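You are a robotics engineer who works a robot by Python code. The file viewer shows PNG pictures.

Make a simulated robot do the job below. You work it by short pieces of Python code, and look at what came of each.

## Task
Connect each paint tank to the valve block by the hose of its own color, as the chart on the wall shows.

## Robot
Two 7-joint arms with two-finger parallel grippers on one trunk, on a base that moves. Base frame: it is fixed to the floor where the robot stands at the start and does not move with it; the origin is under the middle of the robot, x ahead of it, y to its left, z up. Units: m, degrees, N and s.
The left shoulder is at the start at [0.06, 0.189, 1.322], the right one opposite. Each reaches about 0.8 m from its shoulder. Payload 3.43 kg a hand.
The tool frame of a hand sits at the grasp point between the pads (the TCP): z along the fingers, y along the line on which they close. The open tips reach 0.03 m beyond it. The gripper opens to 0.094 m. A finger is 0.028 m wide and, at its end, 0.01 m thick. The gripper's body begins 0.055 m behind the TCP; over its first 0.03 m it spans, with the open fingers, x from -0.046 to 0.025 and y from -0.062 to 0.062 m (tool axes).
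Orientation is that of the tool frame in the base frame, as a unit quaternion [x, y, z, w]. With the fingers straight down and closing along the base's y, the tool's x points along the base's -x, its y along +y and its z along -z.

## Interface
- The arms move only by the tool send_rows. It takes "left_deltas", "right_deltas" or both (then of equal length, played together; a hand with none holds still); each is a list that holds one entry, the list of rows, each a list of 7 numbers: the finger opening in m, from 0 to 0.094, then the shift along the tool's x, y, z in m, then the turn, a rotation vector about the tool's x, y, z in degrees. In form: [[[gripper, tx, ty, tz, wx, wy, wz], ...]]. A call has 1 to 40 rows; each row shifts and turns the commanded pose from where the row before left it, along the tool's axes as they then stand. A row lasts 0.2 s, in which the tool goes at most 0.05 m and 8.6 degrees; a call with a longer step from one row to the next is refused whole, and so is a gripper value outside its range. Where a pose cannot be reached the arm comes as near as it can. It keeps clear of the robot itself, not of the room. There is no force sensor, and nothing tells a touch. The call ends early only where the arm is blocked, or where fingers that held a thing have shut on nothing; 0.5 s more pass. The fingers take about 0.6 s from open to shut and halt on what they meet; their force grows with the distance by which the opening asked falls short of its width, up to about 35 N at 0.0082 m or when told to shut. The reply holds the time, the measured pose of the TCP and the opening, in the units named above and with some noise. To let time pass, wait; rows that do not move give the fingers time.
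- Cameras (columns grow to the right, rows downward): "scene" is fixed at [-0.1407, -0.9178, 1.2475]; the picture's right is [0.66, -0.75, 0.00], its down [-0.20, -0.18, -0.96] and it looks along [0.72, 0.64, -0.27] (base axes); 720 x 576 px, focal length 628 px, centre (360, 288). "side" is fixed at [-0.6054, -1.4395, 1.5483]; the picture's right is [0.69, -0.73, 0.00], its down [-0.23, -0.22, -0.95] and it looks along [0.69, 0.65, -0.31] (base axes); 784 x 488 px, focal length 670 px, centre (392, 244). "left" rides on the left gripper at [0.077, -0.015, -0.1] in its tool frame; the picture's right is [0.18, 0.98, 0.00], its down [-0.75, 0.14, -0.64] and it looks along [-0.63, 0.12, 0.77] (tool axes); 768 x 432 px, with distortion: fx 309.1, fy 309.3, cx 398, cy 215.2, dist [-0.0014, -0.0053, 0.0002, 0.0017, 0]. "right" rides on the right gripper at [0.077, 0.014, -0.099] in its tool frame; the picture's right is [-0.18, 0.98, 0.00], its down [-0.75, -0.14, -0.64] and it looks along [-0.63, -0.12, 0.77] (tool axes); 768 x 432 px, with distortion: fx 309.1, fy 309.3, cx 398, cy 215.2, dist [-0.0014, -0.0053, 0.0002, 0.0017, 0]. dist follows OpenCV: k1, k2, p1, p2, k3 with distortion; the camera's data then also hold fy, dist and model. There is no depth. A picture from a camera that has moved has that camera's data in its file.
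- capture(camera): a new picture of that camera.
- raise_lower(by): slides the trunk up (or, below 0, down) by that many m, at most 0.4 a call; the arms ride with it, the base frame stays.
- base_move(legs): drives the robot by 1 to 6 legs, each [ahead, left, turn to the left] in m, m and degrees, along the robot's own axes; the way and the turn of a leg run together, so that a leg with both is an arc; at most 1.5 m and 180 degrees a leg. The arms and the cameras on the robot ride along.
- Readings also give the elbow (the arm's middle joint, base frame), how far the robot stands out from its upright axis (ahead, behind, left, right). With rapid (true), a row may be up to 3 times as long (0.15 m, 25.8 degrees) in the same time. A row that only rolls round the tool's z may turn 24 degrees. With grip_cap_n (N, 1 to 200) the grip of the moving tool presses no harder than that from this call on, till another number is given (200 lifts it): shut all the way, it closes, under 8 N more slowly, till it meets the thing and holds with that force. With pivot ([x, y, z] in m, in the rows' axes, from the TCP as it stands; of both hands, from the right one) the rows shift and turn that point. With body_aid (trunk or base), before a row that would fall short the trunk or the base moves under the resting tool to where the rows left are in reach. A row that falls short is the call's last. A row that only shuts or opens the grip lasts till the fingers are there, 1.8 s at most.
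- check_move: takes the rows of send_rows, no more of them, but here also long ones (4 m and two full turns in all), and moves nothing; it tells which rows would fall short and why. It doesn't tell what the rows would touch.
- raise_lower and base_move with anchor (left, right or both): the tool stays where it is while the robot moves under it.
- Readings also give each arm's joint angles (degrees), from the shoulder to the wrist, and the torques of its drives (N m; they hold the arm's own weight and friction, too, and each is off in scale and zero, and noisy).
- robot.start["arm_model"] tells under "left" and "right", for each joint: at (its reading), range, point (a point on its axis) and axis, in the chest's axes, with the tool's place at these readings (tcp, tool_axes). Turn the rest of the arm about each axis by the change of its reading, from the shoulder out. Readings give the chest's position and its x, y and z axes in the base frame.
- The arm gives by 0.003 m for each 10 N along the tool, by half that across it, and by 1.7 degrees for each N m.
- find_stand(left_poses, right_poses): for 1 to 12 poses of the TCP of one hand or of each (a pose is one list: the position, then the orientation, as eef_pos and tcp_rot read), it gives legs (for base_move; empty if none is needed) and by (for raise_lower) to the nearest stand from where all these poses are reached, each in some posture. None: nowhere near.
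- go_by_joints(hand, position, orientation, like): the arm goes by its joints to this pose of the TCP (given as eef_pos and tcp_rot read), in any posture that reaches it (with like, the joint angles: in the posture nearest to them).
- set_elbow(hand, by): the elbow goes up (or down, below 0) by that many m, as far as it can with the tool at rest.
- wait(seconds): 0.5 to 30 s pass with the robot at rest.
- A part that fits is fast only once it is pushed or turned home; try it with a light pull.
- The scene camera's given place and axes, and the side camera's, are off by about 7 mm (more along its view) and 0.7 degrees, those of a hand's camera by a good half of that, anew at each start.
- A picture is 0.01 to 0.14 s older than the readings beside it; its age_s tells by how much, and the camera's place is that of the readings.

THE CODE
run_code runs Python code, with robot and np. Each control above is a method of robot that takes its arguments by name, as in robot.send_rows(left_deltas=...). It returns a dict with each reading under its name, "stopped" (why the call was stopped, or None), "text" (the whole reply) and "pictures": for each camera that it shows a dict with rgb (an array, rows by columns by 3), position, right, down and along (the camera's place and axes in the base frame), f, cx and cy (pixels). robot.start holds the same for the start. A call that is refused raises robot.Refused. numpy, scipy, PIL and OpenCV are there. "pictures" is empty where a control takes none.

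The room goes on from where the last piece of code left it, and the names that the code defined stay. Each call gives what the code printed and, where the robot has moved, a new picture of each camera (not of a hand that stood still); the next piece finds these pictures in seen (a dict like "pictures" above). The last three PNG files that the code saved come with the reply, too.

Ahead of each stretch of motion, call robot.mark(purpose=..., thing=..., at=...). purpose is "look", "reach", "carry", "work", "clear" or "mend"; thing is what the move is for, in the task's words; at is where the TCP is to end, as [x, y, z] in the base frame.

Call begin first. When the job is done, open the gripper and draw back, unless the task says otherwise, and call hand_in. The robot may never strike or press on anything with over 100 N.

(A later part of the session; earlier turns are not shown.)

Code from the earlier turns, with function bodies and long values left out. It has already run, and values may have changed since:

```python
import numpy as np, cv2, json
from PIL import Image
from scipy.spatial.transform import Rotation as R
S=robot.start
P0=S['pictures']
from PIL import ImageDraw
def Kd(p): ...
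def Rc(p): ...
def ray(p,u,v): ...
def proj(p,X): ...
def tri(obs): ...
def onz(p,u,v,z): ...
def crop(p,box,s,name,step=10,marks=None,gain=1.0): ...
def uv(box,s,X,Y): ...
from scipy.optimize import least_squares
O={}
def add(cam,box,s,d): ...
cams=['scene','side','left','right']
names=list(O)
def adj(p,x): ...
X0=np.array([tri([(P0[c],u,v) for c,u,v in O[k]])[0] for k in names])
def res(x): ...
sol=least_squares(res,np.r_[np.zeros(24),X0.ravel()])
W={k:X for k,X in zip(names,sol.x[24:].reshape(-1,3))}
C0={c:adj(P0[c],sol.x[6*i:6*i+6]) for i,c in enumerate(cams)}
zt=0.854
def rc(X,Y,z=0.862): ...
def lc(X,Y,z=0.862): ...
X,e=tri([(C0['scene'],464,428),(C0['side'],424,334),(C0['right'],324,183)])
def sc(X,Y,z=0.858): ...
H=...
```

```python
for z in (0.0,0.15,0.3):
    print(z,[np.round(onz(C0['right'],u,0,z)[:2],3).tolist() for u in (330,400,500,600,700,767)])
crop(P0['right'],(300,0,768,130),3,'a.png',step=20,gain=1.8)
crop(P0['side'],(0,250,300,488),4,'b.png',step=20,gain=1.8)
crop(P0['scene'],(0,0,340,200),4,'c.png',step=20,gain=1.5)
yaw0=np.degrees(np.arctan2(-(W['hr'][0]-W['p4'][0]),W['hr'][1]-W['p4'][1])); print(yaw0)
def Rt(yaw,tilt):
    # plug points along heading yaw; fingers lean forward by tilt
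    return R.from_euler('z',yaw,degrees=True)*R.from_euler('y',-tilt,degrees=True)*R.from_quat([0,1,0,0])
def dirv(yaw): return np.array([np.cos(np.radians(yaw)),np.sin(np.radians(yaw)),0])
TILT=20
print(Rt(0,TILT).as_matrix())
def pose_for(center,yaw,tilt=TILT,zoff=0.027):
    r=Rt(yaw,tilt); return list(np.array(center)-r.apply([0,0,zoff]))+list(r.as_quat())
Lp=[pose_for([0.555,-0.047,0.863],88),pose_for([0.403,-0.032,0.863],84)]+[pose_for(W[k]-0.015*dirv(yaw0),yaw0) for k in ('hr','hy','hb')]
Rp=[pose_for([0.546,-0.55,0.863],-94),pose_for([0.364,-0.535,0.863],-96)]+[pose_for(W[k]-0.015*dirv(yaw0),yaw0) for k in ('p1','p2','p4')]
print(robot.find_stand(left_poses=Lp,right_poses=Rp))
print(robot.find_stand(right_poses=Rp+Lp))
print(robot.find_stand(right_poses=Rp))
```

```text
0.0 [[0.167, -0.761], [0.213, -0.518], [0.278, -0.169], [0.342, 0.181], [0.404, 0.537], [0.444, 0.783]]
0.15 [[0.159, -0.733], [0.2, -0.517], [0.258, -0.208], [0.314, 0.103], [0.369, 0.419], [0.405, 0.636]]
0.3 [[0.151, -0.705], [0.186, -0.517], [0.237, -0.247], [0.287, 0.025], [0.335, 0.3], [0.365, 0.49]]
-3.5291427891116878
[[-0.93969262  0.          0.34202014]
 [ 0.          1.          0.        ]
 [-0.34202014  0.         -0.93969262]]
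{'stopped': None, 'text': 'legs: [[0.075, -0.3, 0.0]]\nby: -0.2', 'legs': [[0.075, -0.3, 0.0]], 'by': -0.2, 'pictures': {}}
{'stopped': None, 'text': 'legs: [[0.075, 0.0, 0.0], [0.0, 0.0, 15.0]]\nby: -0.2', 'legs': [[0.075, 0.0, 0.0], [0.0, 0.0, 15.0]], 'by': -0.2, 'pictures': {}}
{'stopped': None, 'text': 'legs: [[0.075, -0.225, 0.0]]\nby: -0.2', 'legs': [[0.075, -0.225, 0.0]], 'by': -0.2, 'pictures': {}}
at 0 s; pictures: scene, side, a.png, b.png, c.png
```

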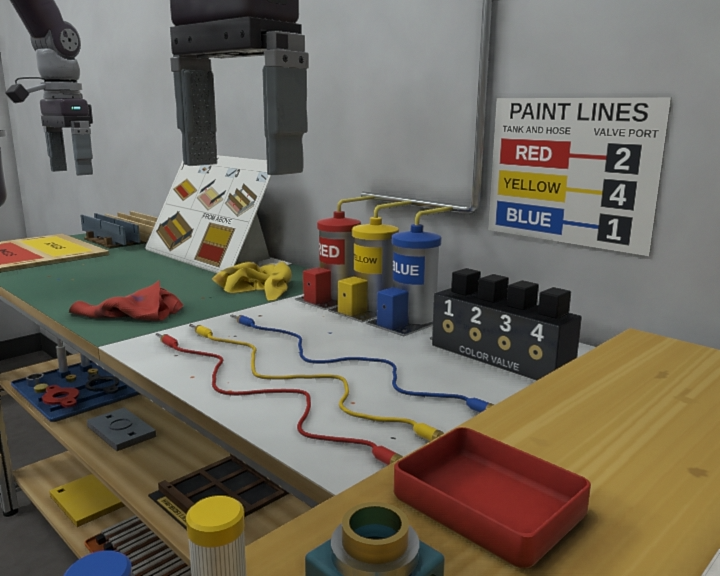

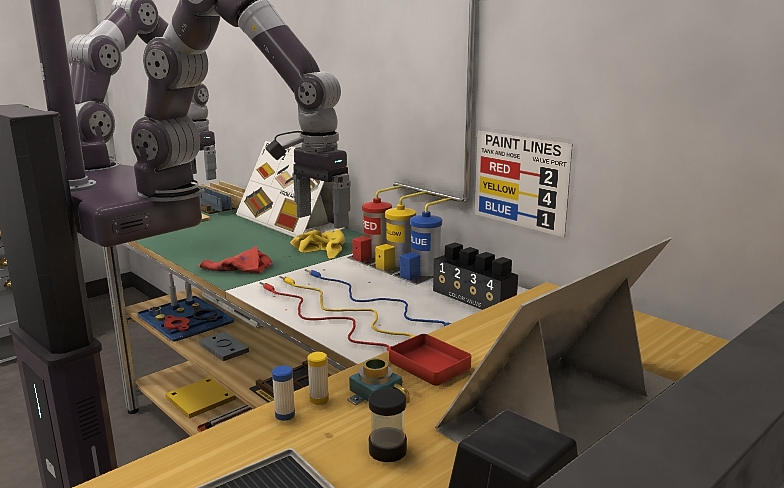

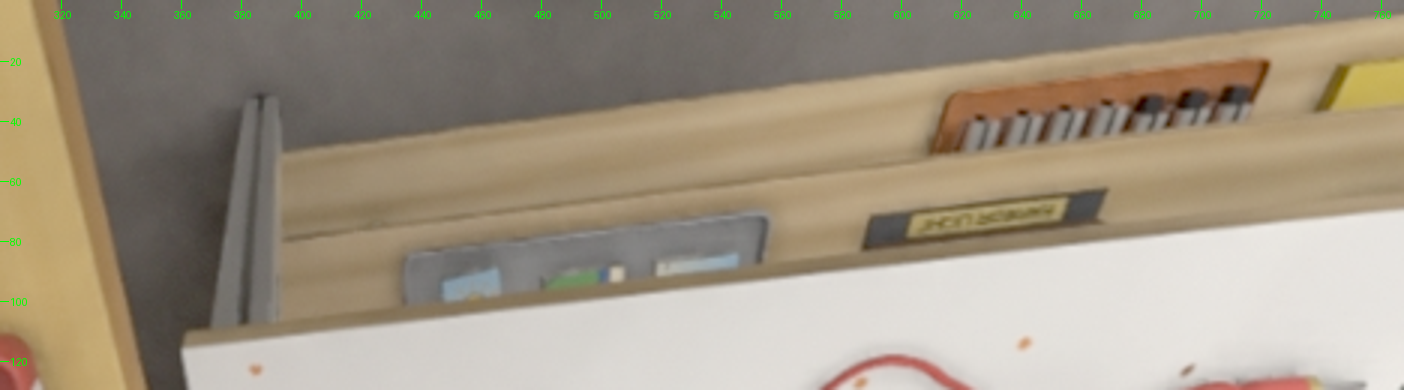

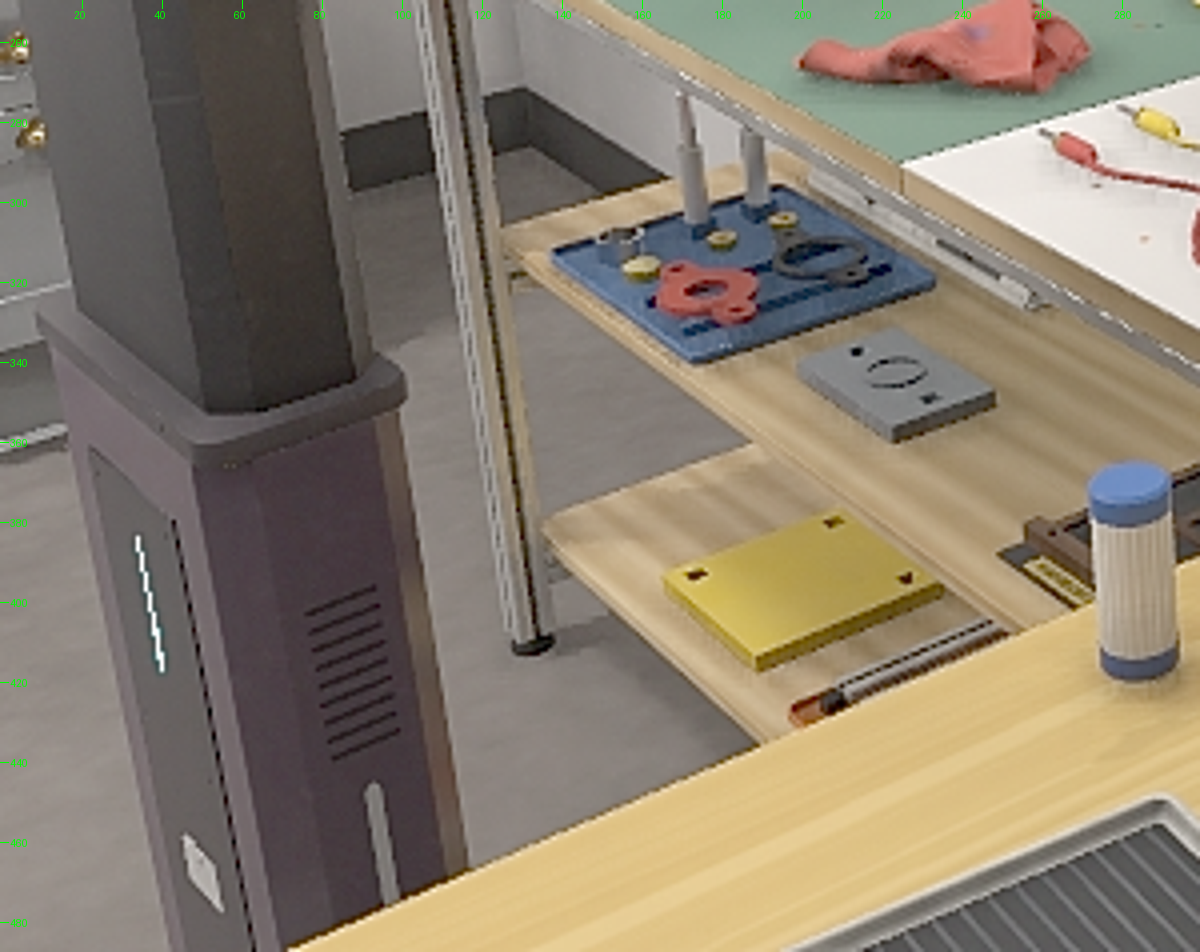

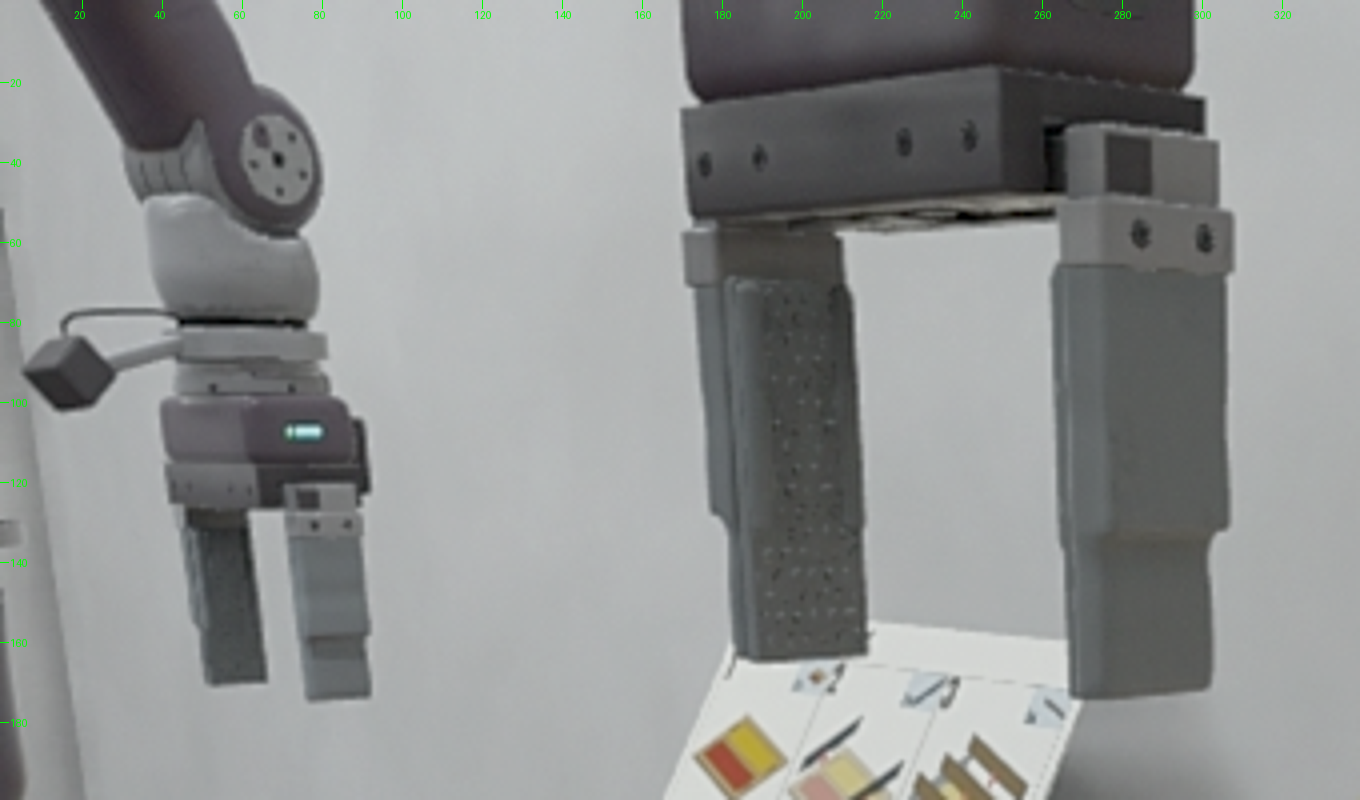

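```python
AM=S['arm_model']
def fk(side,q):
    m=AM[side];T=np.eye(4);pts=[]
    for a,p,qa,qi in zip(m['axis'],m['point'],m['at'],q):
        a=np.array(a)/np.linalg.norm(a);p=np.array(p)
        pts.append(T[:3,:3]@p+T[:3,3])
        r=R.from_rotvec(a*np.radians(qi-qa)).as_matrix()
        Ti=np.eye(4);Ti[:3,:3]=r;Ti[:3,3]=p-r@p;T=T@Ti
    return T[:3,:3]@m['tcp']+T[:3,3],T[:3,:3]@np.array(m['tool_axes']).T,np.array(pts)
def ik(side,pose,chest,q0=None):
    m=AM[side];lo,hi=np.array(m['range']).T
    p=np.array(pose[:3])-chest;Rm=R.from_quat(pose[3:]).as_matrix()
    q0=np.array([0,30,25,90,0,20,0.]) if q0 is None else q0
    def f(q):
        a,b,_=fk(side,q)
        return np.r_[(a-p)*1000,R.from_matrix(b.T@Rm).as_rotvec()*200,(q-(lo+hi)/2)/(hi-lo)*0.5]
    s=least_squares(f,q0,bounds=(lo,hi));return np.round(s.x),round(np.linalg.norm(s.fun[:6]),1)
for chest in ([0.08,-0.25,1.14],[0.08,-0.27,1.17]):
    print(chest)
    for p in Lp: print('L',*ik('left',p,np.array(chest)))
    for p in Rp: print('R',*ik('right',p,np.array(chest)))
print('leg',onz(C0['right'],385,32,0),onz(C0['side'],133,411,0))
for z in (0.2,0.25,0.3): print('low shelf',z,onz(C0['right'],395,50,z),onz(C0['side'],137,381,z))
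for z in (0.5,0.55,0.6): print('mid shelf',z,onz(C0['right'],395,80,z),onz(C0['side'],125,307,z))
print('easel foot',onz(C0['right'],97,52,.93),onz(C0['right'],220,243,.93))
print('filter head',onz(C0['right'],206,47,1.0),onz(C0['scene'],375,522,1.0))
```

```text
[0.08, -0.25, 1.14]
L [ -9.  37.  30.  84. -34.  37. 126.] 0.0
L [-11.  11.  50. 110. -63.  22. 157.] 0.0
L [  2.  45.  22.  69.   5.  25. -10.] 0.0
L [-10.  45.  21.  69.  -5.  25.  10.] 0.0
L [-21.  50.  19.  62. -12.  31.  27.] 0.0
R [  5.  36.  30.  85. -37.  35. 121.] 0.0
R [  4.   5.  56. 113. -71.  21. 162.] 0.0
R [-6. 41. 24. 75. -9. 22. 17.] 0.0
R [ 1. 40. 24. 76. -3. 20.  5.] 0.0
R [ 14.  41.  24.  74.  10.  22. -19.] 0.0
[0.08, -0.27, 1.17]
L [ -6.  42.  28.  84. 142. -33. -52.] 0.0
L [ -7.  29.  34. 120.  85. -20.   6.] 0.0
L [  5.  48.  22.  68.   7.  22. -15.] 0.0
L [-7. 48. 22. 68. -4. 22.  7.] 0.0
L [-19.  52.  20.  63. -12.  26.  26.] 0.0
R [  2.  42.  28.  85. 140. -32. -52.] 0.0
R [ -0.  27.  35. 124.  79. -20.  19.] 0.0
R [ -8.  45.  24.  73. -12.  19.  23.] 0.0
R [-2. 43. 25. 75. -6. 17. 11.] 0.0
R [ 12.  44.  24.  74.   9.  18. -16.] 0.0
leg [ 0.30016152 -0.59057447  0.        ] [0.43404952 1.02413193 0.        ]
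low shelf 0.2 [ 0.32606478 -0.55715568  0.2       ] [0.41337051 0.89915683 0.2       ]
low shelf 0.25 [ 0.31584862 -0.5551542   0.25      ] [0.37567963 0.81256467 0.25      ]
low shelf 0.3 [ 0.30563245 -0.55315272  0.3       ] [0.33798874 0.72597252 0.3       ]
mid shelf 0.5 [ 0.33269445 -0.55809905  0.5       ] [0.42559565 0.94536741 0.5       ]
mid shelf 0.55 [ 0.31837029 -0.55531426  0.55      ] [0.37654605 0.83181575 0.55      ]
mid shelf 0.6 [ 0.30404612 -0.55252946  0.6       ] [0.32749645 0.7182641  0.6       ]
easel foot [ 0.11268897 -0.86964685  0.93      ] [ 0.4260385  -0.89754373  0.93      ]
filter head [ 0.12639982 -0.70068426  1.        ] [ 0.11937722 -0.71785353  1.        ]
at 0 s; pictures: none, as the robot has not moved
```

```python
r=robot.capture(camera='left'); print(r.keys()); print(r['text'])
def snap(cam,n=6):
    ps=[robot.capture(camera=cam) for i in range(n)]
    q=dict(ps[-1]['pictures'][cam])
    q['rgb']=np.mean([p['pictures'][cam]['rgb'] for p in ps],0).round().astype(np.uint8)
    for k in ('position','right','down','along'):
        q[k+'_all']=np.array([p['pictures'][cam][k] for p in ps]); q[k]=q[k+'_all'].mean(0)
    return q
V={}
for c in cams: V['0'+c]=snap(c)
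print(V['0left']['position_all'],V['0left']['along_all'])
TILT=15
robot.mark(purpose='reach',thing='blue hose',at=[0.546,-0.543,0.888])
r=robot.base_move(legs=[[0.045,-0.25,0]]); print(r['text'])
```

```text
dict_keys(['stopped', 'text', 'taken', 'pictures'])
taken
[[0.3307 0.2615 1.2484]
 [0.3307 0.2615 1.2484]
 [0.3307 0.2615 1.2484]
 [0.3307 0.2615 1.2484]
 [0.3307 0.2615 1.2484]
 [0.3307 0.2615 1.2484]] [[ 0.6306  0.1176 -0.7672]
 [ 0.6306  0.1176 -0.7672]
 [ 0.6306  0.1176 -0.7672]
 [ 0.6306  0.1176 -0.7672]
 [ 0.6306  0.1176 -0.7672]
 [ 0.6306  0.1176 -0.7672]]
time: 2.4
left_eef_pos: [0.453, 0.023, 1.1494]
left_tcp_rot: [0.0, 1.0, 0.001, -0.001]
left_opening: 0.094
left_joint angles: [14.2, 19.0, 23.5, 105.5, -0.1, 32.0, -14.1]
left_joint torques: [-1.54, -13.05, -8.57, -3.69, -0.1, 0.24, -0.05]
left_elbow: [0.2845, -0.017, 1.5659]
right_eef_pos: [0.2181, -0.7832, 1.2255]
right_tcp_rot: [0.001, 1.0, 0.002, -0.001]
right_opening: 0.0939
right_joint angles: [71.6, 17.1, 7.9, 111.1, 0.0, 43.9, -71.5]
right_joint torques: [-0.62, -8.19, -6.91, -5.63, -0.02, -0.08, -0.03]
right_elbow: [0.1479, -0.5801, 1.6013]
trunk travel left (down, up): [-0.894, 0.096]
robot x, y, heading: [0.0494, -0.2483, -0.2]
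stands out: [0.458, 0.243, 0.337, 0.592]
chest position: [0.046, -0.2544, 1.3203]
chest axes: [[1.0, -0.0016, -0.001], [0.0016, 1.0, 0.0018], [0.001, -0.0018, 1.0]]
at 2 s; pictures: scene, right, left, side
```

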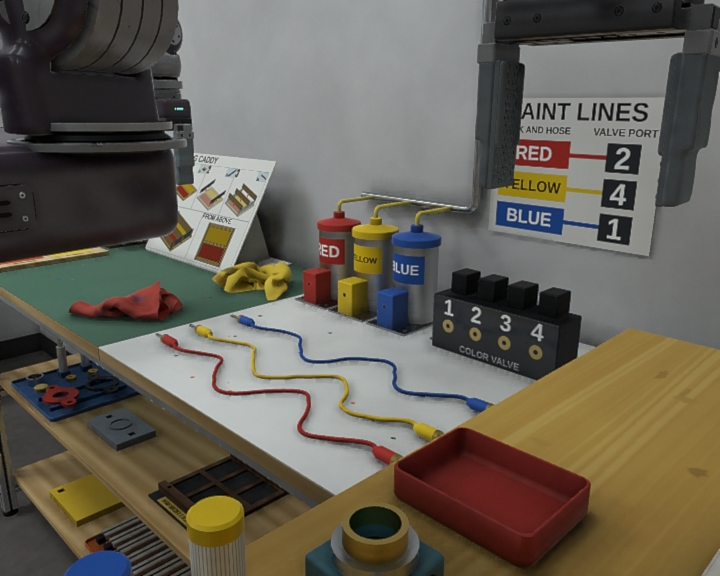

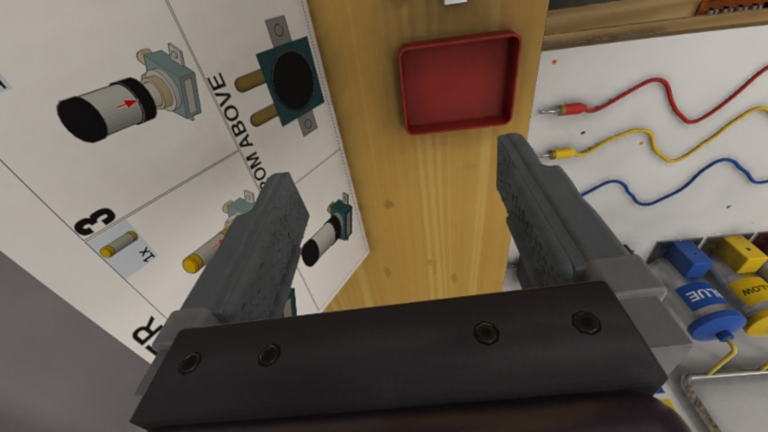

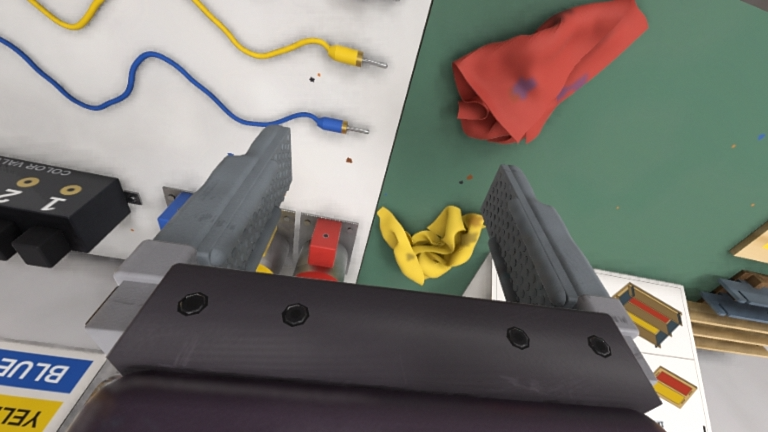

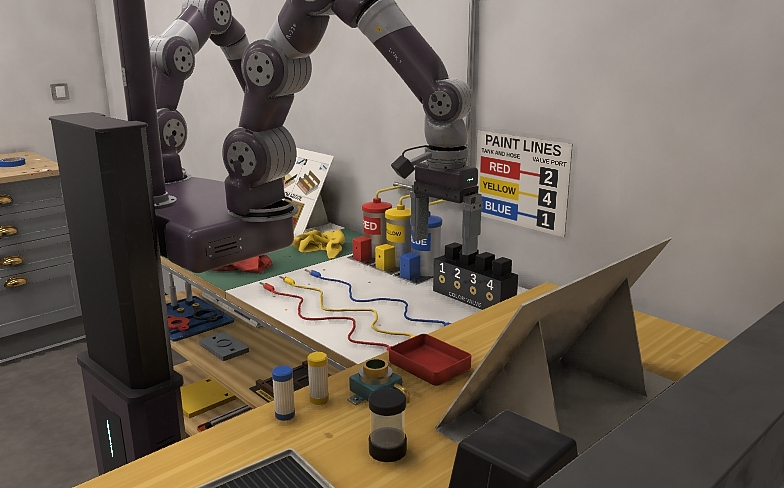

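```python
for c in ('left','right'): V['1'+c]=snap(c)
ST={'r':r}; RD={'0':S,'1':r}
def cur(h): 
    r=ST['r']; return np.array(r[h+'_eef_pos'],float),R.from_quat(r[h+'_tcp_rot'])
def rows_from(p0,r0,ps,rs,gs):
    out=[]
    for p,r_,g in zip(ps,rs,gs):
        out.append([float(g)]+[float(x) for x in r0.inv().apply(p-p0)]+[float(x) for x in np.degrees((r0.inv()*r_).as_rotvec())]); p0,r0=p,r_
    return out
def ease(n,a=0.5):
    t=np.arange(1,n+1)/n; return (1-a)*t+a*(3*t*t-2*t**3)
def line(h,pose,n,g0,g1=None,start=None,a=0.5):
    p0,r0=start or cur(h); p1=np.array(pose[:3]);r1=R.from_quat(pose[3:]); g1=g0 if g1 is None else g1
    s=ease(n,a); w=(r0.inv()*r1).as_rotvec()
    return rows_from(p0,r0,[p0+(p1-p0)*t for t in s],[r0*R.from_rotvec(w*t) for t in s],[g0+(g1-g0)*t for t in s])
def show(r):
    print('t',r['time'],'stopped',r['stopped'])
    for h in ('left','right'):
        print(h,r[h+'_eef_pos'],r[h+'_tcp_rot'],r[h+'_opening'],r[h+'_joint angles'],r[h+'_joint torques'])
    print('chest',r['chest position'],r['stands out'])
def send(left=None,right=None,**kw):
    if left is not None: kw['left_deltas']=[left]
    if right is not None: kw['right_deltas']=[right]
    r=robot.send_rows(**kw); ST['r']=r; show(r); return r
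def pose_for(center,yaw,tilt=15,zoff=0.026):
    r=Rt(yaw,tilt); return list(np.array(center)-r.apply([0,0,zoff]))+list(r.as_quat())
up=np.array([0,0,0.065+0.18])
pl=pose_for(np.array([0.555,-0.046,0.863])+up,88); pr=pose_for(np.array([0.546,-0.55,0.863])+up,-94)
Lr=line('left',pl,14,0.094,0.045); Rr=line('right',pr,14,0.094,0.045)
print(robot.check_move(left_deltas=[Lr],right_deltas=[Rr])['text'])
```

```text
every row is in reach
at 2 s; pictures: scene, side
```

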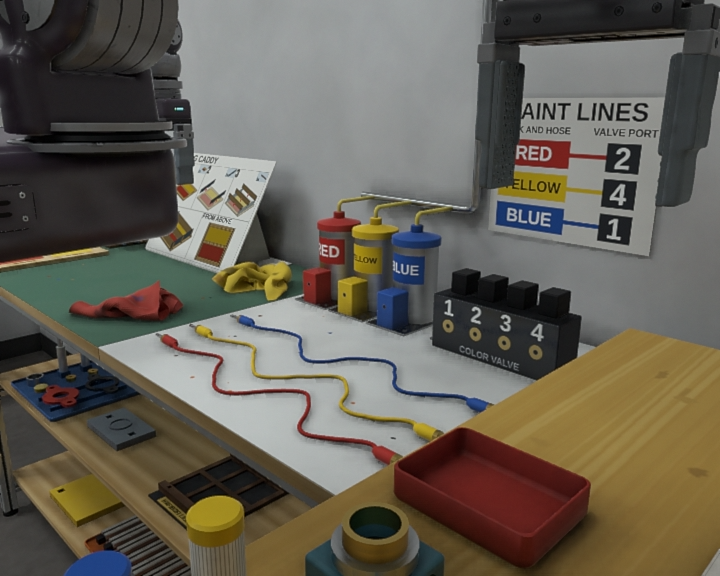

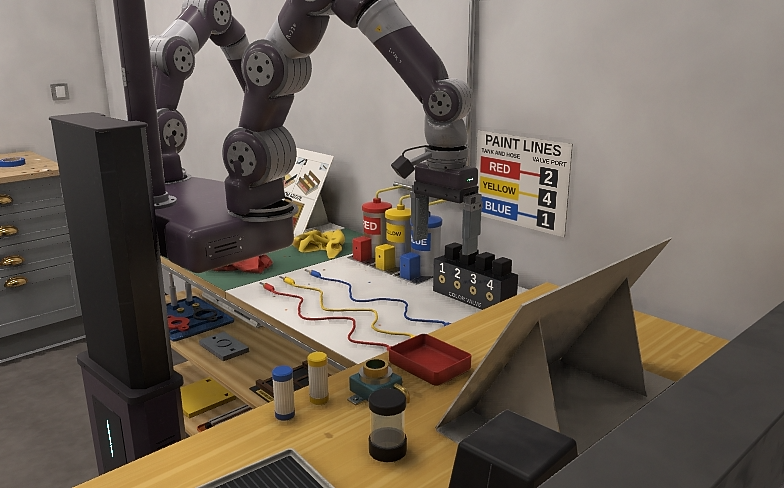

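```python
Lr=line('left',pl,15,0.094,0.045); Rr=line('right',pr,15,0.094,0.045)
robot.mark(purpose='reach',thing='both ends of the blue hose',at=[0.546,-0.543,0.888])
RD['2']=send(Lr,Rr)
for c in ('left','right'): V['2'+c]=snap(c)
if RD['2']['stopped'] is None:
    r=robot.raise_lower(by=-0.18); ST['r']=r; show(r); RD['3']=r
    for c in ('left','right'): V['3'+c]=snap(c)
Image.fromarray(np.vstack([V['2left']['rgb'],V['2right']['rgb']])).save('a.png')
```

```text
t 6.8 stopped None
left [0.5522, -0.053, 1.1337] [-0.687, 0.715, 0.088, 0.093] 0.0441 [-5.3, 33.6, 23.3, 81.6, -21.5, 44.2, 109.1] [-1.71, -15.88, -10.11, -4.46, -0.2, 0.36, -0.08]
right [0.5457, -0.5405, 1.1349] [0.725, 0.676, -0.099, 0.089] 0.0453 [5.9, 37.0, 15.9, 86.5, -22.8, 42.4, 105.2] [-0.49, -10.68, -8.34, -5.93, -0.19, 0.01, -0.07]
chest [0.0476, -0.252, 1.322] [0.557, 0.243, 0.26, 0.318]
t 9.8 stopped None
left [0.5539, -0.0513, 0.9529] [-0.687, 0.715, 0.088, 0.094] 0.0441 [-5.2, 33.3, 24.2, 80.9, -21.5, 44.3, 109.0] [-1.86, -15.92, -9.79, -4.44, -0.26, 0.25, -0.04]
right [0.5455, -0.5409, 0.9543] [0.725, 0.676, -0.099, 0.089] 0.0453 [5.9, 37.4, 15.5, 86.8, -22.9, 42.2, 105.4] [-0.52, -10.73, -8.02, -5.87, -0.33, -0.08, -0.01]
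chest [0.0466, -0.2513, 1.1425] [0.557, 0.243, 0.26, 0.318]
at 10 s; pictures: scene, right, left, side, a.png
```

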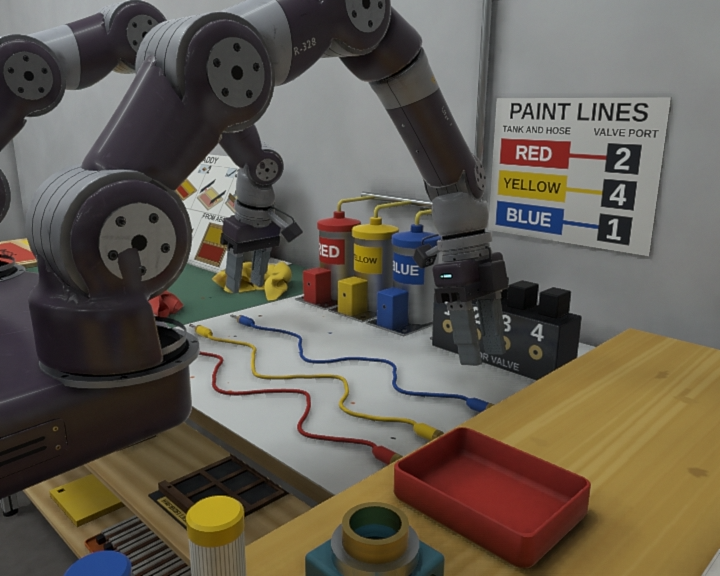

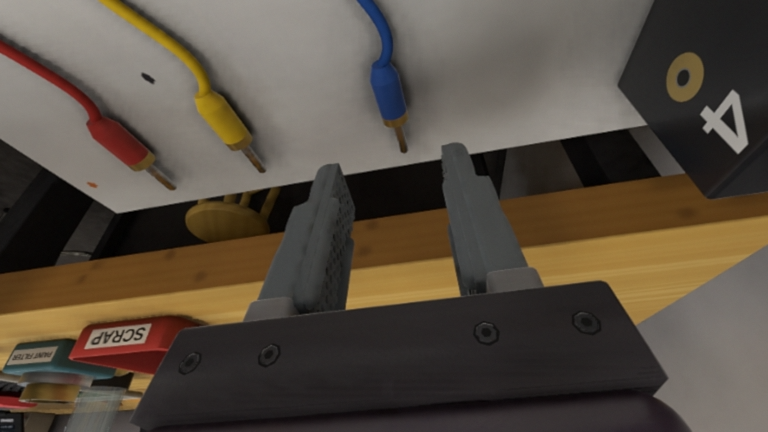

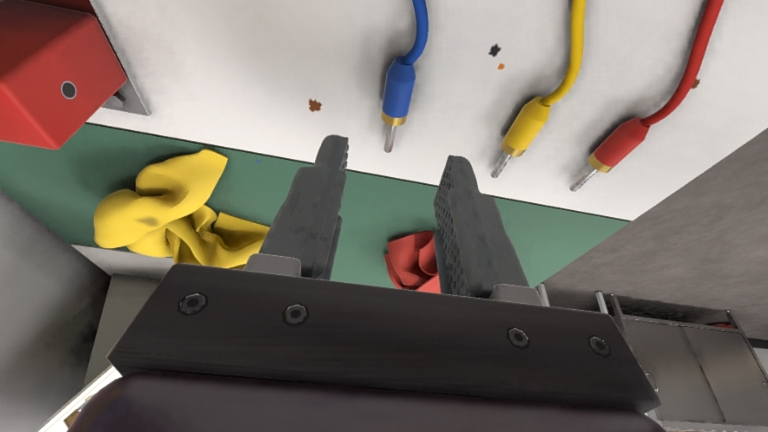

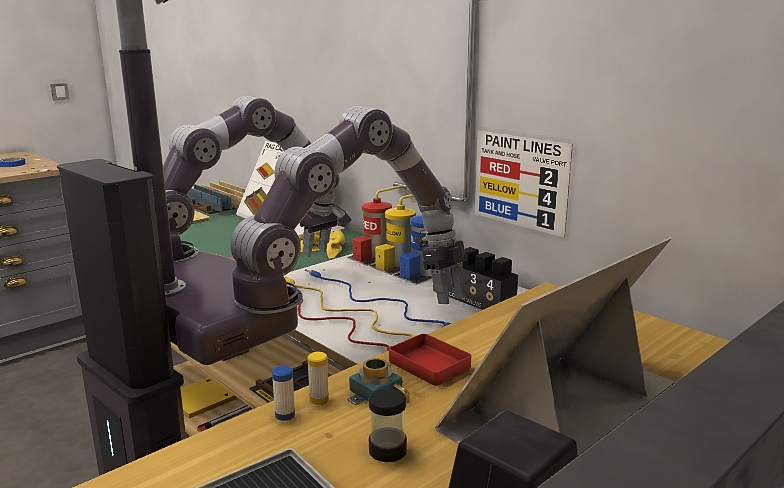

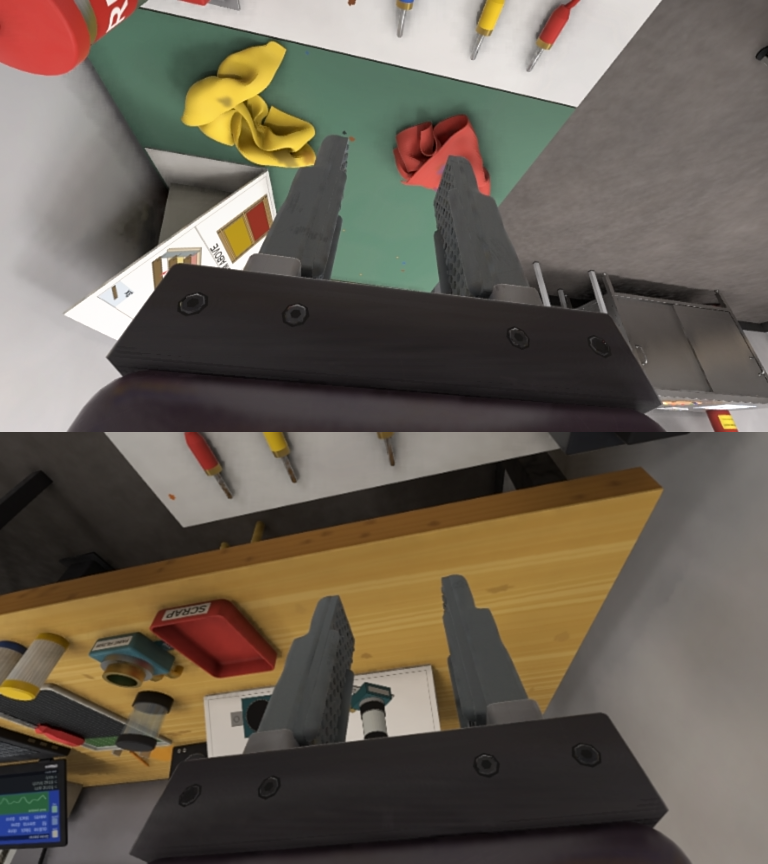

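```python
for h in ('left','right'):
    for k in '0123':
        r=RD[k];p=np.array(r[h+'_eef_pos']);q=R.from_quat(r[h+'_tcp_rot']);v=V[k+h]
        print(h,k,np.round(q.inv().apply(v['position']-p)*1000,1),np.round(np.degrees((q.inv()*R.from_matrix(Rc(v))).as_rotvec()),2),v['position'],v['position_all'].std(0).round(5), r['pictures'].get(h,{}).get('position'))
    print(seen[h]['position'])
crop(V['3left'],(290,20,720,210),4,'a.png')
crop(V['3right'],(60,30,460,220),4,'b.png',gain=1.4)
crop(V['1left'],(0,30,480,260),3,'c.png',step=20)
```

```text
left 0 [ 76.4 -13.8 -99.5] [-33.2  -27.6   76.17] [0.3307 0.2615 1.2484] [0. 0. 0.] [0.3307 0.2615 1.2484]
left 1 [ 77.5 -16.9 -98.7] [-33.3  -27.62  76.02] [0.3757 0.0059 1.2482] [0. 0. 0.] None
left 2 [ 76.6 -15.1 -97.4] [-33.49 -27.66  75.81] [ 0.5632 -0.1524  1.2085] [0. 0. 0.] None
left 3 [  77.5  -13.9 -101.1] [-33.35 -27.47  75.83] [ 0.5635 -0.1525  1.0309] [0. 0. 0.] None
[ 0.5635 -0.1525  1.0309]
right 0 [  77.    14.4 -101.3] [-29.11 -34.75  96.11] [ 0.0966 -0.5149  1.3274] [0. 0. 0.] [ 0.0966 -0.5149  1.3274]
right 1 [ 76.6  15.1 -99.9] [-29.02 -35.    95.95] [ 0.1417 -0.7683  1.3256] [0. 0. 0.] None
right 2 [  75.4   13.7 -100. ] [-28.97 -34.77  96.06] [ 0.5667 -0.4426  1.2114] [0. 0. 0.] None
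right 3 [  75.8   14.6 -100.6] [-28.82 -34.76  96.12] [ 0.5675 -0.4425  1.0313] [0. 0. 0.] None
[ 0.5675 -0.4425  1.0313]
at 10 s; pictures: a.png, b.png, c.png
```

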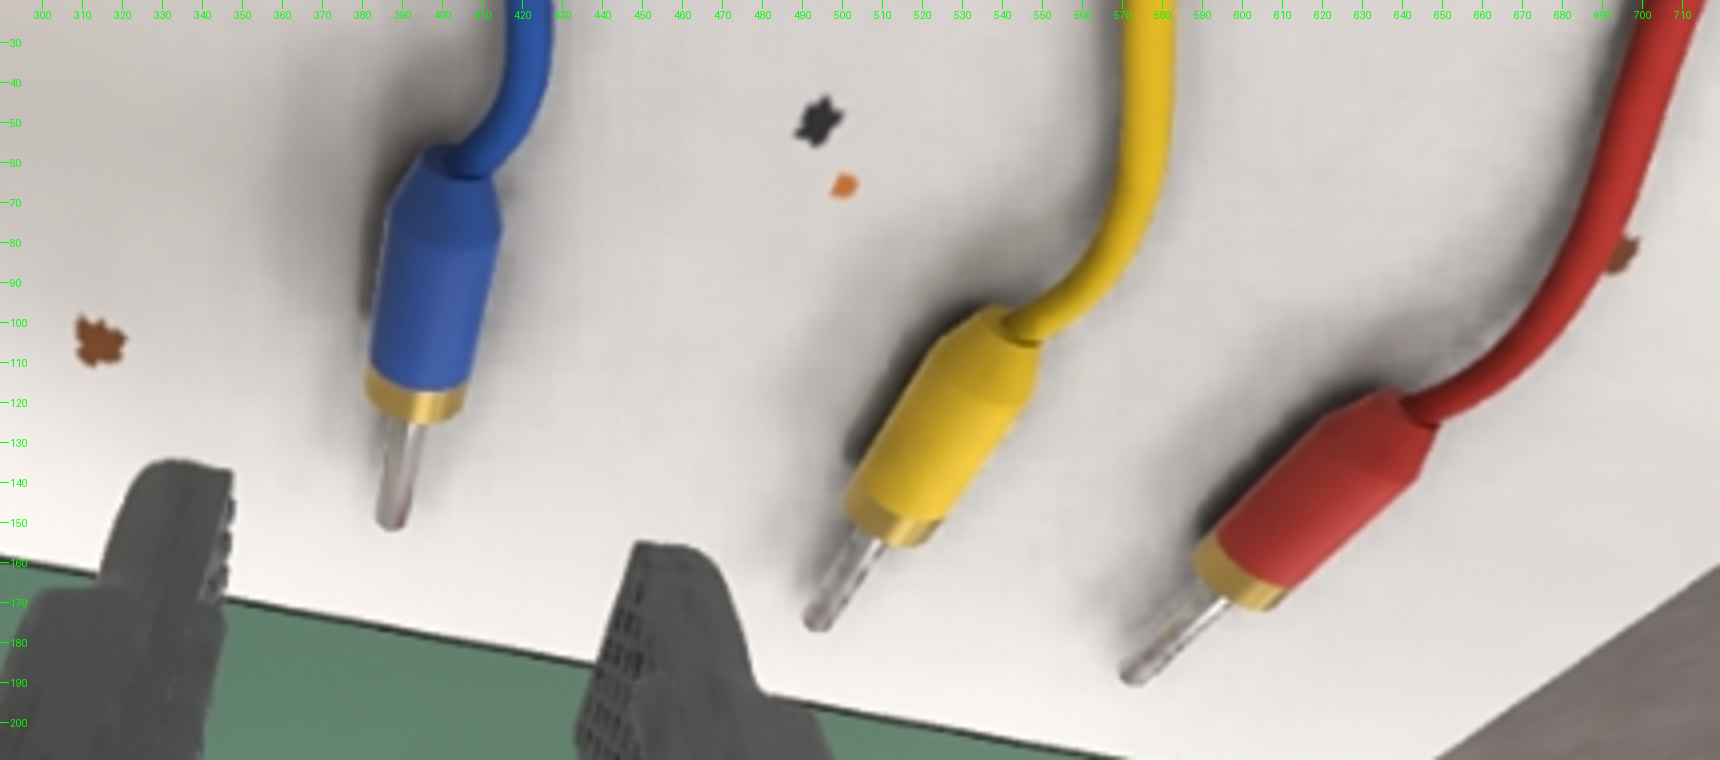

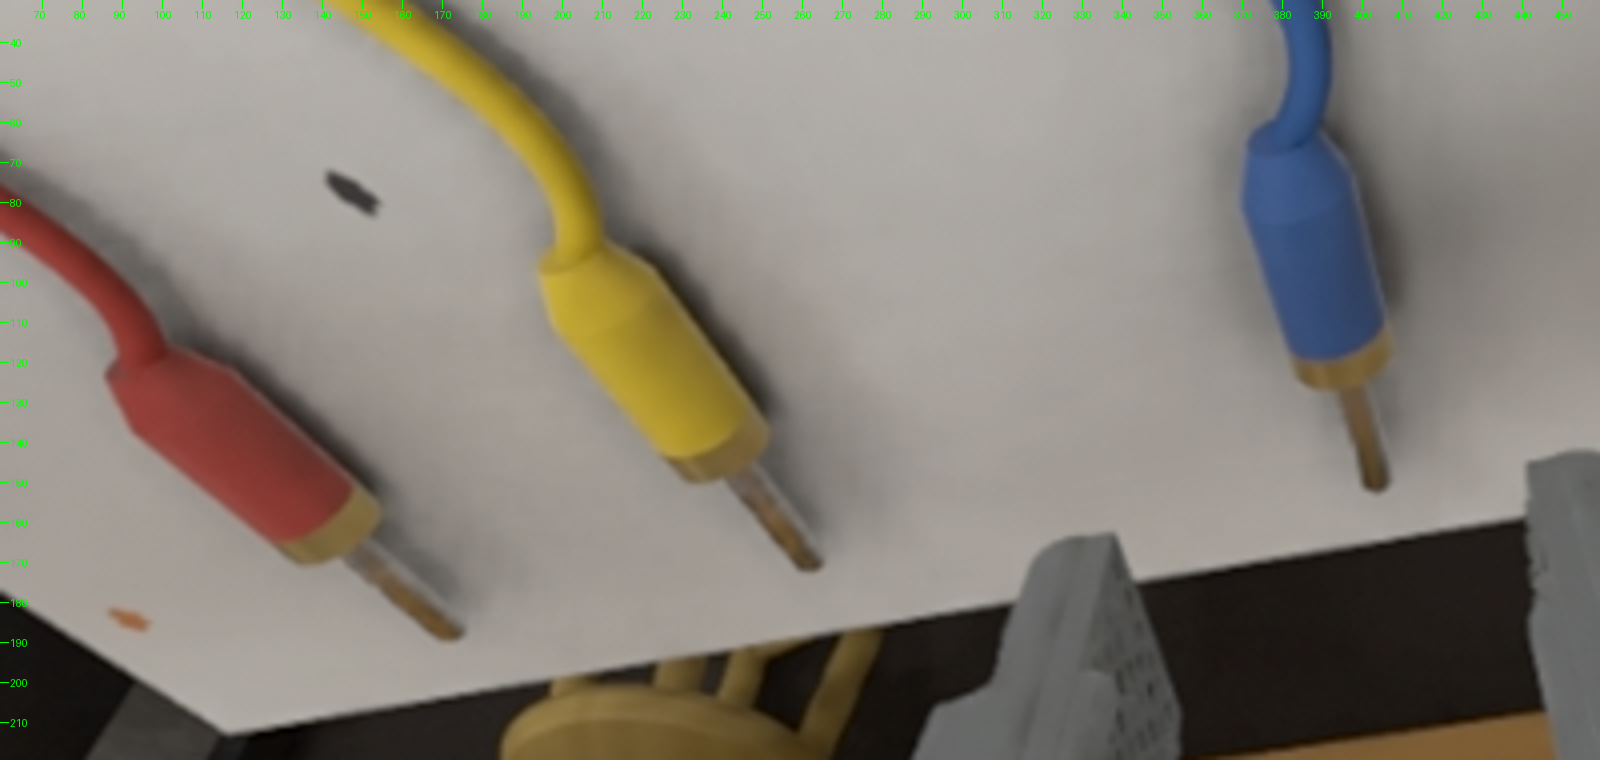

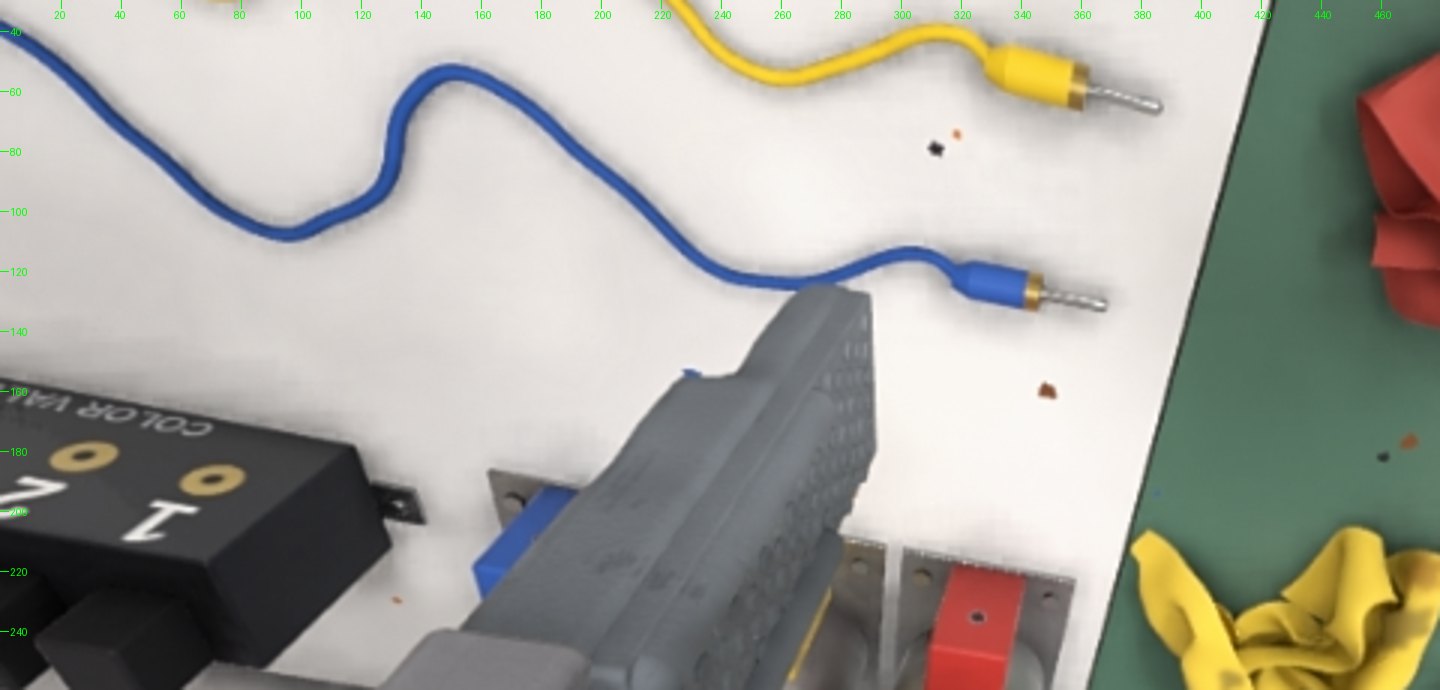

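```python
from scipy import ndimage as ndi
def blob(p,u,v,rad):
    a=p['rgb'].astype(float)
    for it in range(3):
        x0,y0=int(round(u)),int(round(v)); n=int(np.ceil(rad))+2
        ys,xs=np.mgrid[max(0,y0-n):min(a.shape[0],y0+n+1),max(0,x0-n):min(a.shape[1],x0+n+1)]
        w=a[ys,xs]; d=np.hypot(xs-u,ys-v)
        bg=np.median(w[(d>rad)&(d<=rad+2)],0)
        df=np.linalg.norm(w-bg,axis=2)*(d<=rad); m=df.max()
        wt=np.clip((df-0.25*m)/(0.4*m),0,1)
        u,v=(wt*xs).sum()/wt.sum(),(wt*ys).sum()/wt.sum()
    return u,v
def ring(p,u,v,rad):
    # centre of the dark hole in a brass ring
    a=p['rgb'].astype(float); x0,y0=int(round(u)),int(round(v)); n=int(rad)
    w=a[y0-n:y0+n+1,x0-n:x0+n+1].mean(2); s=8
    w=cv2.resize(w,None,fx=s,fy=s,interpolation=cv2.INTER_CUBIC)
    cx,cy=int((u-x0+n+.5)*s),int((v-y0+n+.5)*s)
    sub=w[cy-10:cy+11,cx-10:cx+11]; j=np.unravel_index(sub.argmin(),sub.shape); cy,cx=cy-10+j[0],cx-10+j[1]
    lo=w[cy,cx]; hi=np.percentile(w,90); best=None
    for f in (0.5,0.4,0.3,0.2,0.1):
        lab,_=ndi.label(w<lo+f*(hi-lo)); m=lab==lab[cy,cx]
        if not(m[0].any() or m[-1].any() or m[:,0].any() or m[:,-1].any()): break
    yy,xx=ndi.center_of_mass(m)
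    return (xx+.5)/s-.5+x0-n,(yy+.5)/s-.5+y0-n
OB={}
def ob(view,name,u,v,rad,kind=blob,sig=0.25):
    uu,vv=kind(V[view],u,v,rad) if kind else (u,v); OB[(view,name)]=(uu,vv,sig)
for k,l in O.items():
    if k[1]=='L': continue
    for c,u,v in l:
        if k[0]=='p': ob('0'+c,k,u,v,5,ring)
        else: ob('0'+c,k,u,v,5 if c=='left' else (3 if k[0]=='h' or c!='scene' else 4))
ob('0left','s8',107.5,73.5,3); ob('0left','s11',299,176.5,3.5);ob('0right','s9',384.7,122.8,4);ob('0left','s13',122,193,3)
ob('0left','g1',577,135,5);ob('0left','g2',607,137,5);ob('0left','g3',552,145,4);ob('0left','g4',596,205,3)
ob('1left','g1',761,137,4.5);ob('1left','g3',733,146,4);ob('1left','g4',753,205,3)
for n,(X,Y,rad) in dict(s2=(936,148,4),s8=(957,134,3),s1=(1047,391,5),s10=(1383,457,3.5),s11=(1409,442,4),hr=(977,617,4)).items(): ob('1left',n,*uv((0,30),3,X,Y),rad)
ob('1left','p1',*uv((0,30),3,212,480),7,ring);ob('1left','p2',*uv((0,30),3,84,456),7,ring)
ob('2left','s10',344,133,3.5);ob('2left','s11',351,140,3)
for n,(X,Y,rad) in dict(s1=(100,342,10),s2=(819,121,10),s8=(844,186,6)).items(): ob('3left',n,*uv((290,20),4,X,Y),rad)
ob('3left','hr',68.5,90,12)
ob('3right','s6',*uv((60,30),4,352,192),11);ob('3right','s9',*uv((60,30),4,129,619),8);ob('3right','p4',683,77,14,ring)
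ob('1right','s9',554,62,4);ob('1right','s6',583,133,4);ob('1right','s5',641,143,3.5);ob('1right','s7',728,206,3.5);ob('1right','hb',690,257,3);ob('1right','hy',745,251,3.5)
ob('2right','s9',171,65,6)
del OB[('2left','s11')]
def montage(keys,name='a.png',n=12,s=5,cols=11):
    rows=(len(keys)+cols-1)//cols; sz=(2*n+1)*s
    M=Image.new('RGB',(cols*sz,rows*sz))
    for i,k in enumerate(keys):
        u,v,_=OB[k];x,y=int(round(u)),int(round(v))
        im=crop(V[k[0]],(x-n,y-n,x+n+1,y+n+1),s,None,step=0,marks=[u,v]); ImageDraw.Draw(im).text((2,2),k[0]+' '+k[1],fill=(0,255,0))
        M.paste(im,((i%cols)*sz,(i//cols)*sz))
    M.save(name)
montage(list(OB))
def camof(view):
    for c in cams:
        if view.endswith(c): return c
def adjc(p,x):
    q=dict(p); M0=Rc(p); M=M0@R.from_rotvec(x[3:6]).as_matrix()
    q['position']=np.array(p['position'])+M0@x[:3]; q['right'],q['down'],q['along']=M.T; return q
CAL={c:np.zeros(6) for c in cams}
def BA(verbose=True):
    global W,CAL
    nm=sorted({k[1] for k in OB}); nm=[n for n in nm if sum(k[1]==n for k in OB)>1]
    X0=np.array([W[n] if n in W else tri([(adjc(V[k[0]],CAL[camof(k[0])]),o[0],o[1]) for k,o in OB.items() if k[1]==n])[0] for n in nm])
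    views=sorted({k[0] for k in OB}); idx={n:i for i,n in enumerate(nm)}
    per={v:[k for k in OB if k[0]==v and k[1] in idx] for v in views}; per={v:l for v,l in per.items() if l}
    si=[idx[n] for n in nm if n[0]=='s' and n not in('s10','s11')]; hi=[idx[n] for n in nm if n[0] in 'hp']
    def res(x):
        X=x[24:].reshape(-1,3); r=[]
        for v,l in per.items():
            i=cams.index(camof(v)); o=np.array([OB[k] for k in l])
            r.append(((np.atleast_2d(proj(adjc(V[v],x[6*i:6*i+6]),X[[idx[k[1]] for k in l]]))-o[:,:2])/o[:,2:]).ravel())
        for i in range(4):
            f=1 if i<2 else .55
            r+=[x[6*i:6*i+3]/(.006*f),x[6*i+3:6*i+6]/(np.radians(.5)*f)]
        r.append((X[si,2]-X[si,2].mean())/0.0001); r.append((X[hi,2]-X[hi,2].mean())/0.0001)
        return np.concatenate(r)
    s=least_squares(res,np.r_[np.concatenate([CAL[c] for c in cams]),X0.ravel()],loss='soft_l1',f_scale=1.5,x_scale=0.001)
    sd=np.sqrt(np.diag(np.linalg.inv(s.jac.T@s.jac)))
    for i,c in enumerate(cams):
        CAL[c]=s.x[6*i:6*i+6]; print(c,np.round(CAL[c][:3]*1000,2),np.round(np.degrees(CAL[c][3:]),2),'sd',np.round(sd[6*i:6*i+3]*1000,2),np.round(np.degrees(sd[6*i+3:6*i+6]),2))
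    for n,X,e in zip(nm,s.x[24:].reshape(-1,3),sd[24:].reshape(-1,3)):
        W[n]=X
        if verbose or n[0] in 'hp': print(n,np.round(X,4),np.round(e*1000,2))
    j=0
    for v,l in per.items():
        for k in l:
            e=s.fun[j:j+2]*OB[k][2]; j+=2
            if np.abs(e).max()>0.45: print('res',k,np.round(e,2))
    print('rms',np.sqrt(np.mean(s.fun[:j]**2)))
BA()
```

```text
scene [ 7.71  7.51 -8.26] [-0.53  0.62 -0.26] sd [1.33 2.51 1.12] [0.07 0.08 0.06]
side [-0.06  0.45 -2.38] [-0.18  0.1   0.17] sd [3.28 3.56 2.5 ] [0.1  0.1  0.08]
left [ 3.43 -4.11  3.28] [ 0.21 -0.08 -0.01] sd [0.77 1.72 1.46] [0.11 0.09 0.04]
right [-0.19 -6.95  3.88] [0.12 0.58 0.26] sd [0.76 1.7  1.34] [0.05 0.06 0.04]
g1 [0.4669 0.5393 0.8465] [0.77 1.02 2.61]
g3 [0.4868 0.5128 0.8465] [0.77 0.94 2.57]
g4 [0.5706 0.6335 0.8478] [1.04 1.33 2.8 ]
hb [ 0.706  -0.2517  0.8921] [0.72 0.56 2.17]
hr [ 0.7207 -0.041   0.8921] [0.74 0.41 2.17]
hy [ 0.7129 -0.1464  0.8921] [0.64 0.48 2.16]
p1 [ 0.6964 -0.3949  0.8922] [0.58 0.4  2.17]
p2 [ 0.6926 -0.4488  0.8922] [0.59 0.4  2.17]
p3 [ 0.6897 -0.5025  0.8921] [0.86 0.49 2.17]
p4 [ 0.6868 -0.5561  0.8921] [0.69 0.39 2.17]
s1 [ 0.6075 -0.0193  0.847 ] [0.54 0.33 2.16]
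s10 [0.6136 0.1511 0.8498] [0.51 0.72 2.41]
s11 [0.604  0.162  0.8467] [0.7  0.42 2.22]
s2 [ 0.5038 -0.0733  0.8469] [0.47 0.33 2.17]
s3 [ 0.3508 -0.166   0.8469] [0.66 0.49 2.16]
s4 [ 0.3868 -0.0719  0.847 ] [1.05 0.7  2.16]
s5 [ 0.4483 -0.4044  0.8469] [0.6  0.37 2.16]
s6 [ 0.4105 -0.5055  0.8469] [0.52 0.31 2.17]
s7 [ 0.6289 -0.1881  0.8469] [0.63 0.44 2.16]
s8 [ 0.4966 -0.0652  0.8469] [0.47 0.33 2.17]
s9 [ 0.29   -0.5663  0.847 ] [0.51 0.33 2.16]
res ('0right', 's4') [0.11 1.8 ]
res ('0scene', 's4') [0.02 1.45]
res ('0side', 's4') [-0.54  2.72]
res ('1right', 'hb') [ 6.14 -4.92]
res ('2right', 's9') [ 1.07 -0.34]
rms 2.905171085273655
at 10 s; pictures: a.png
```

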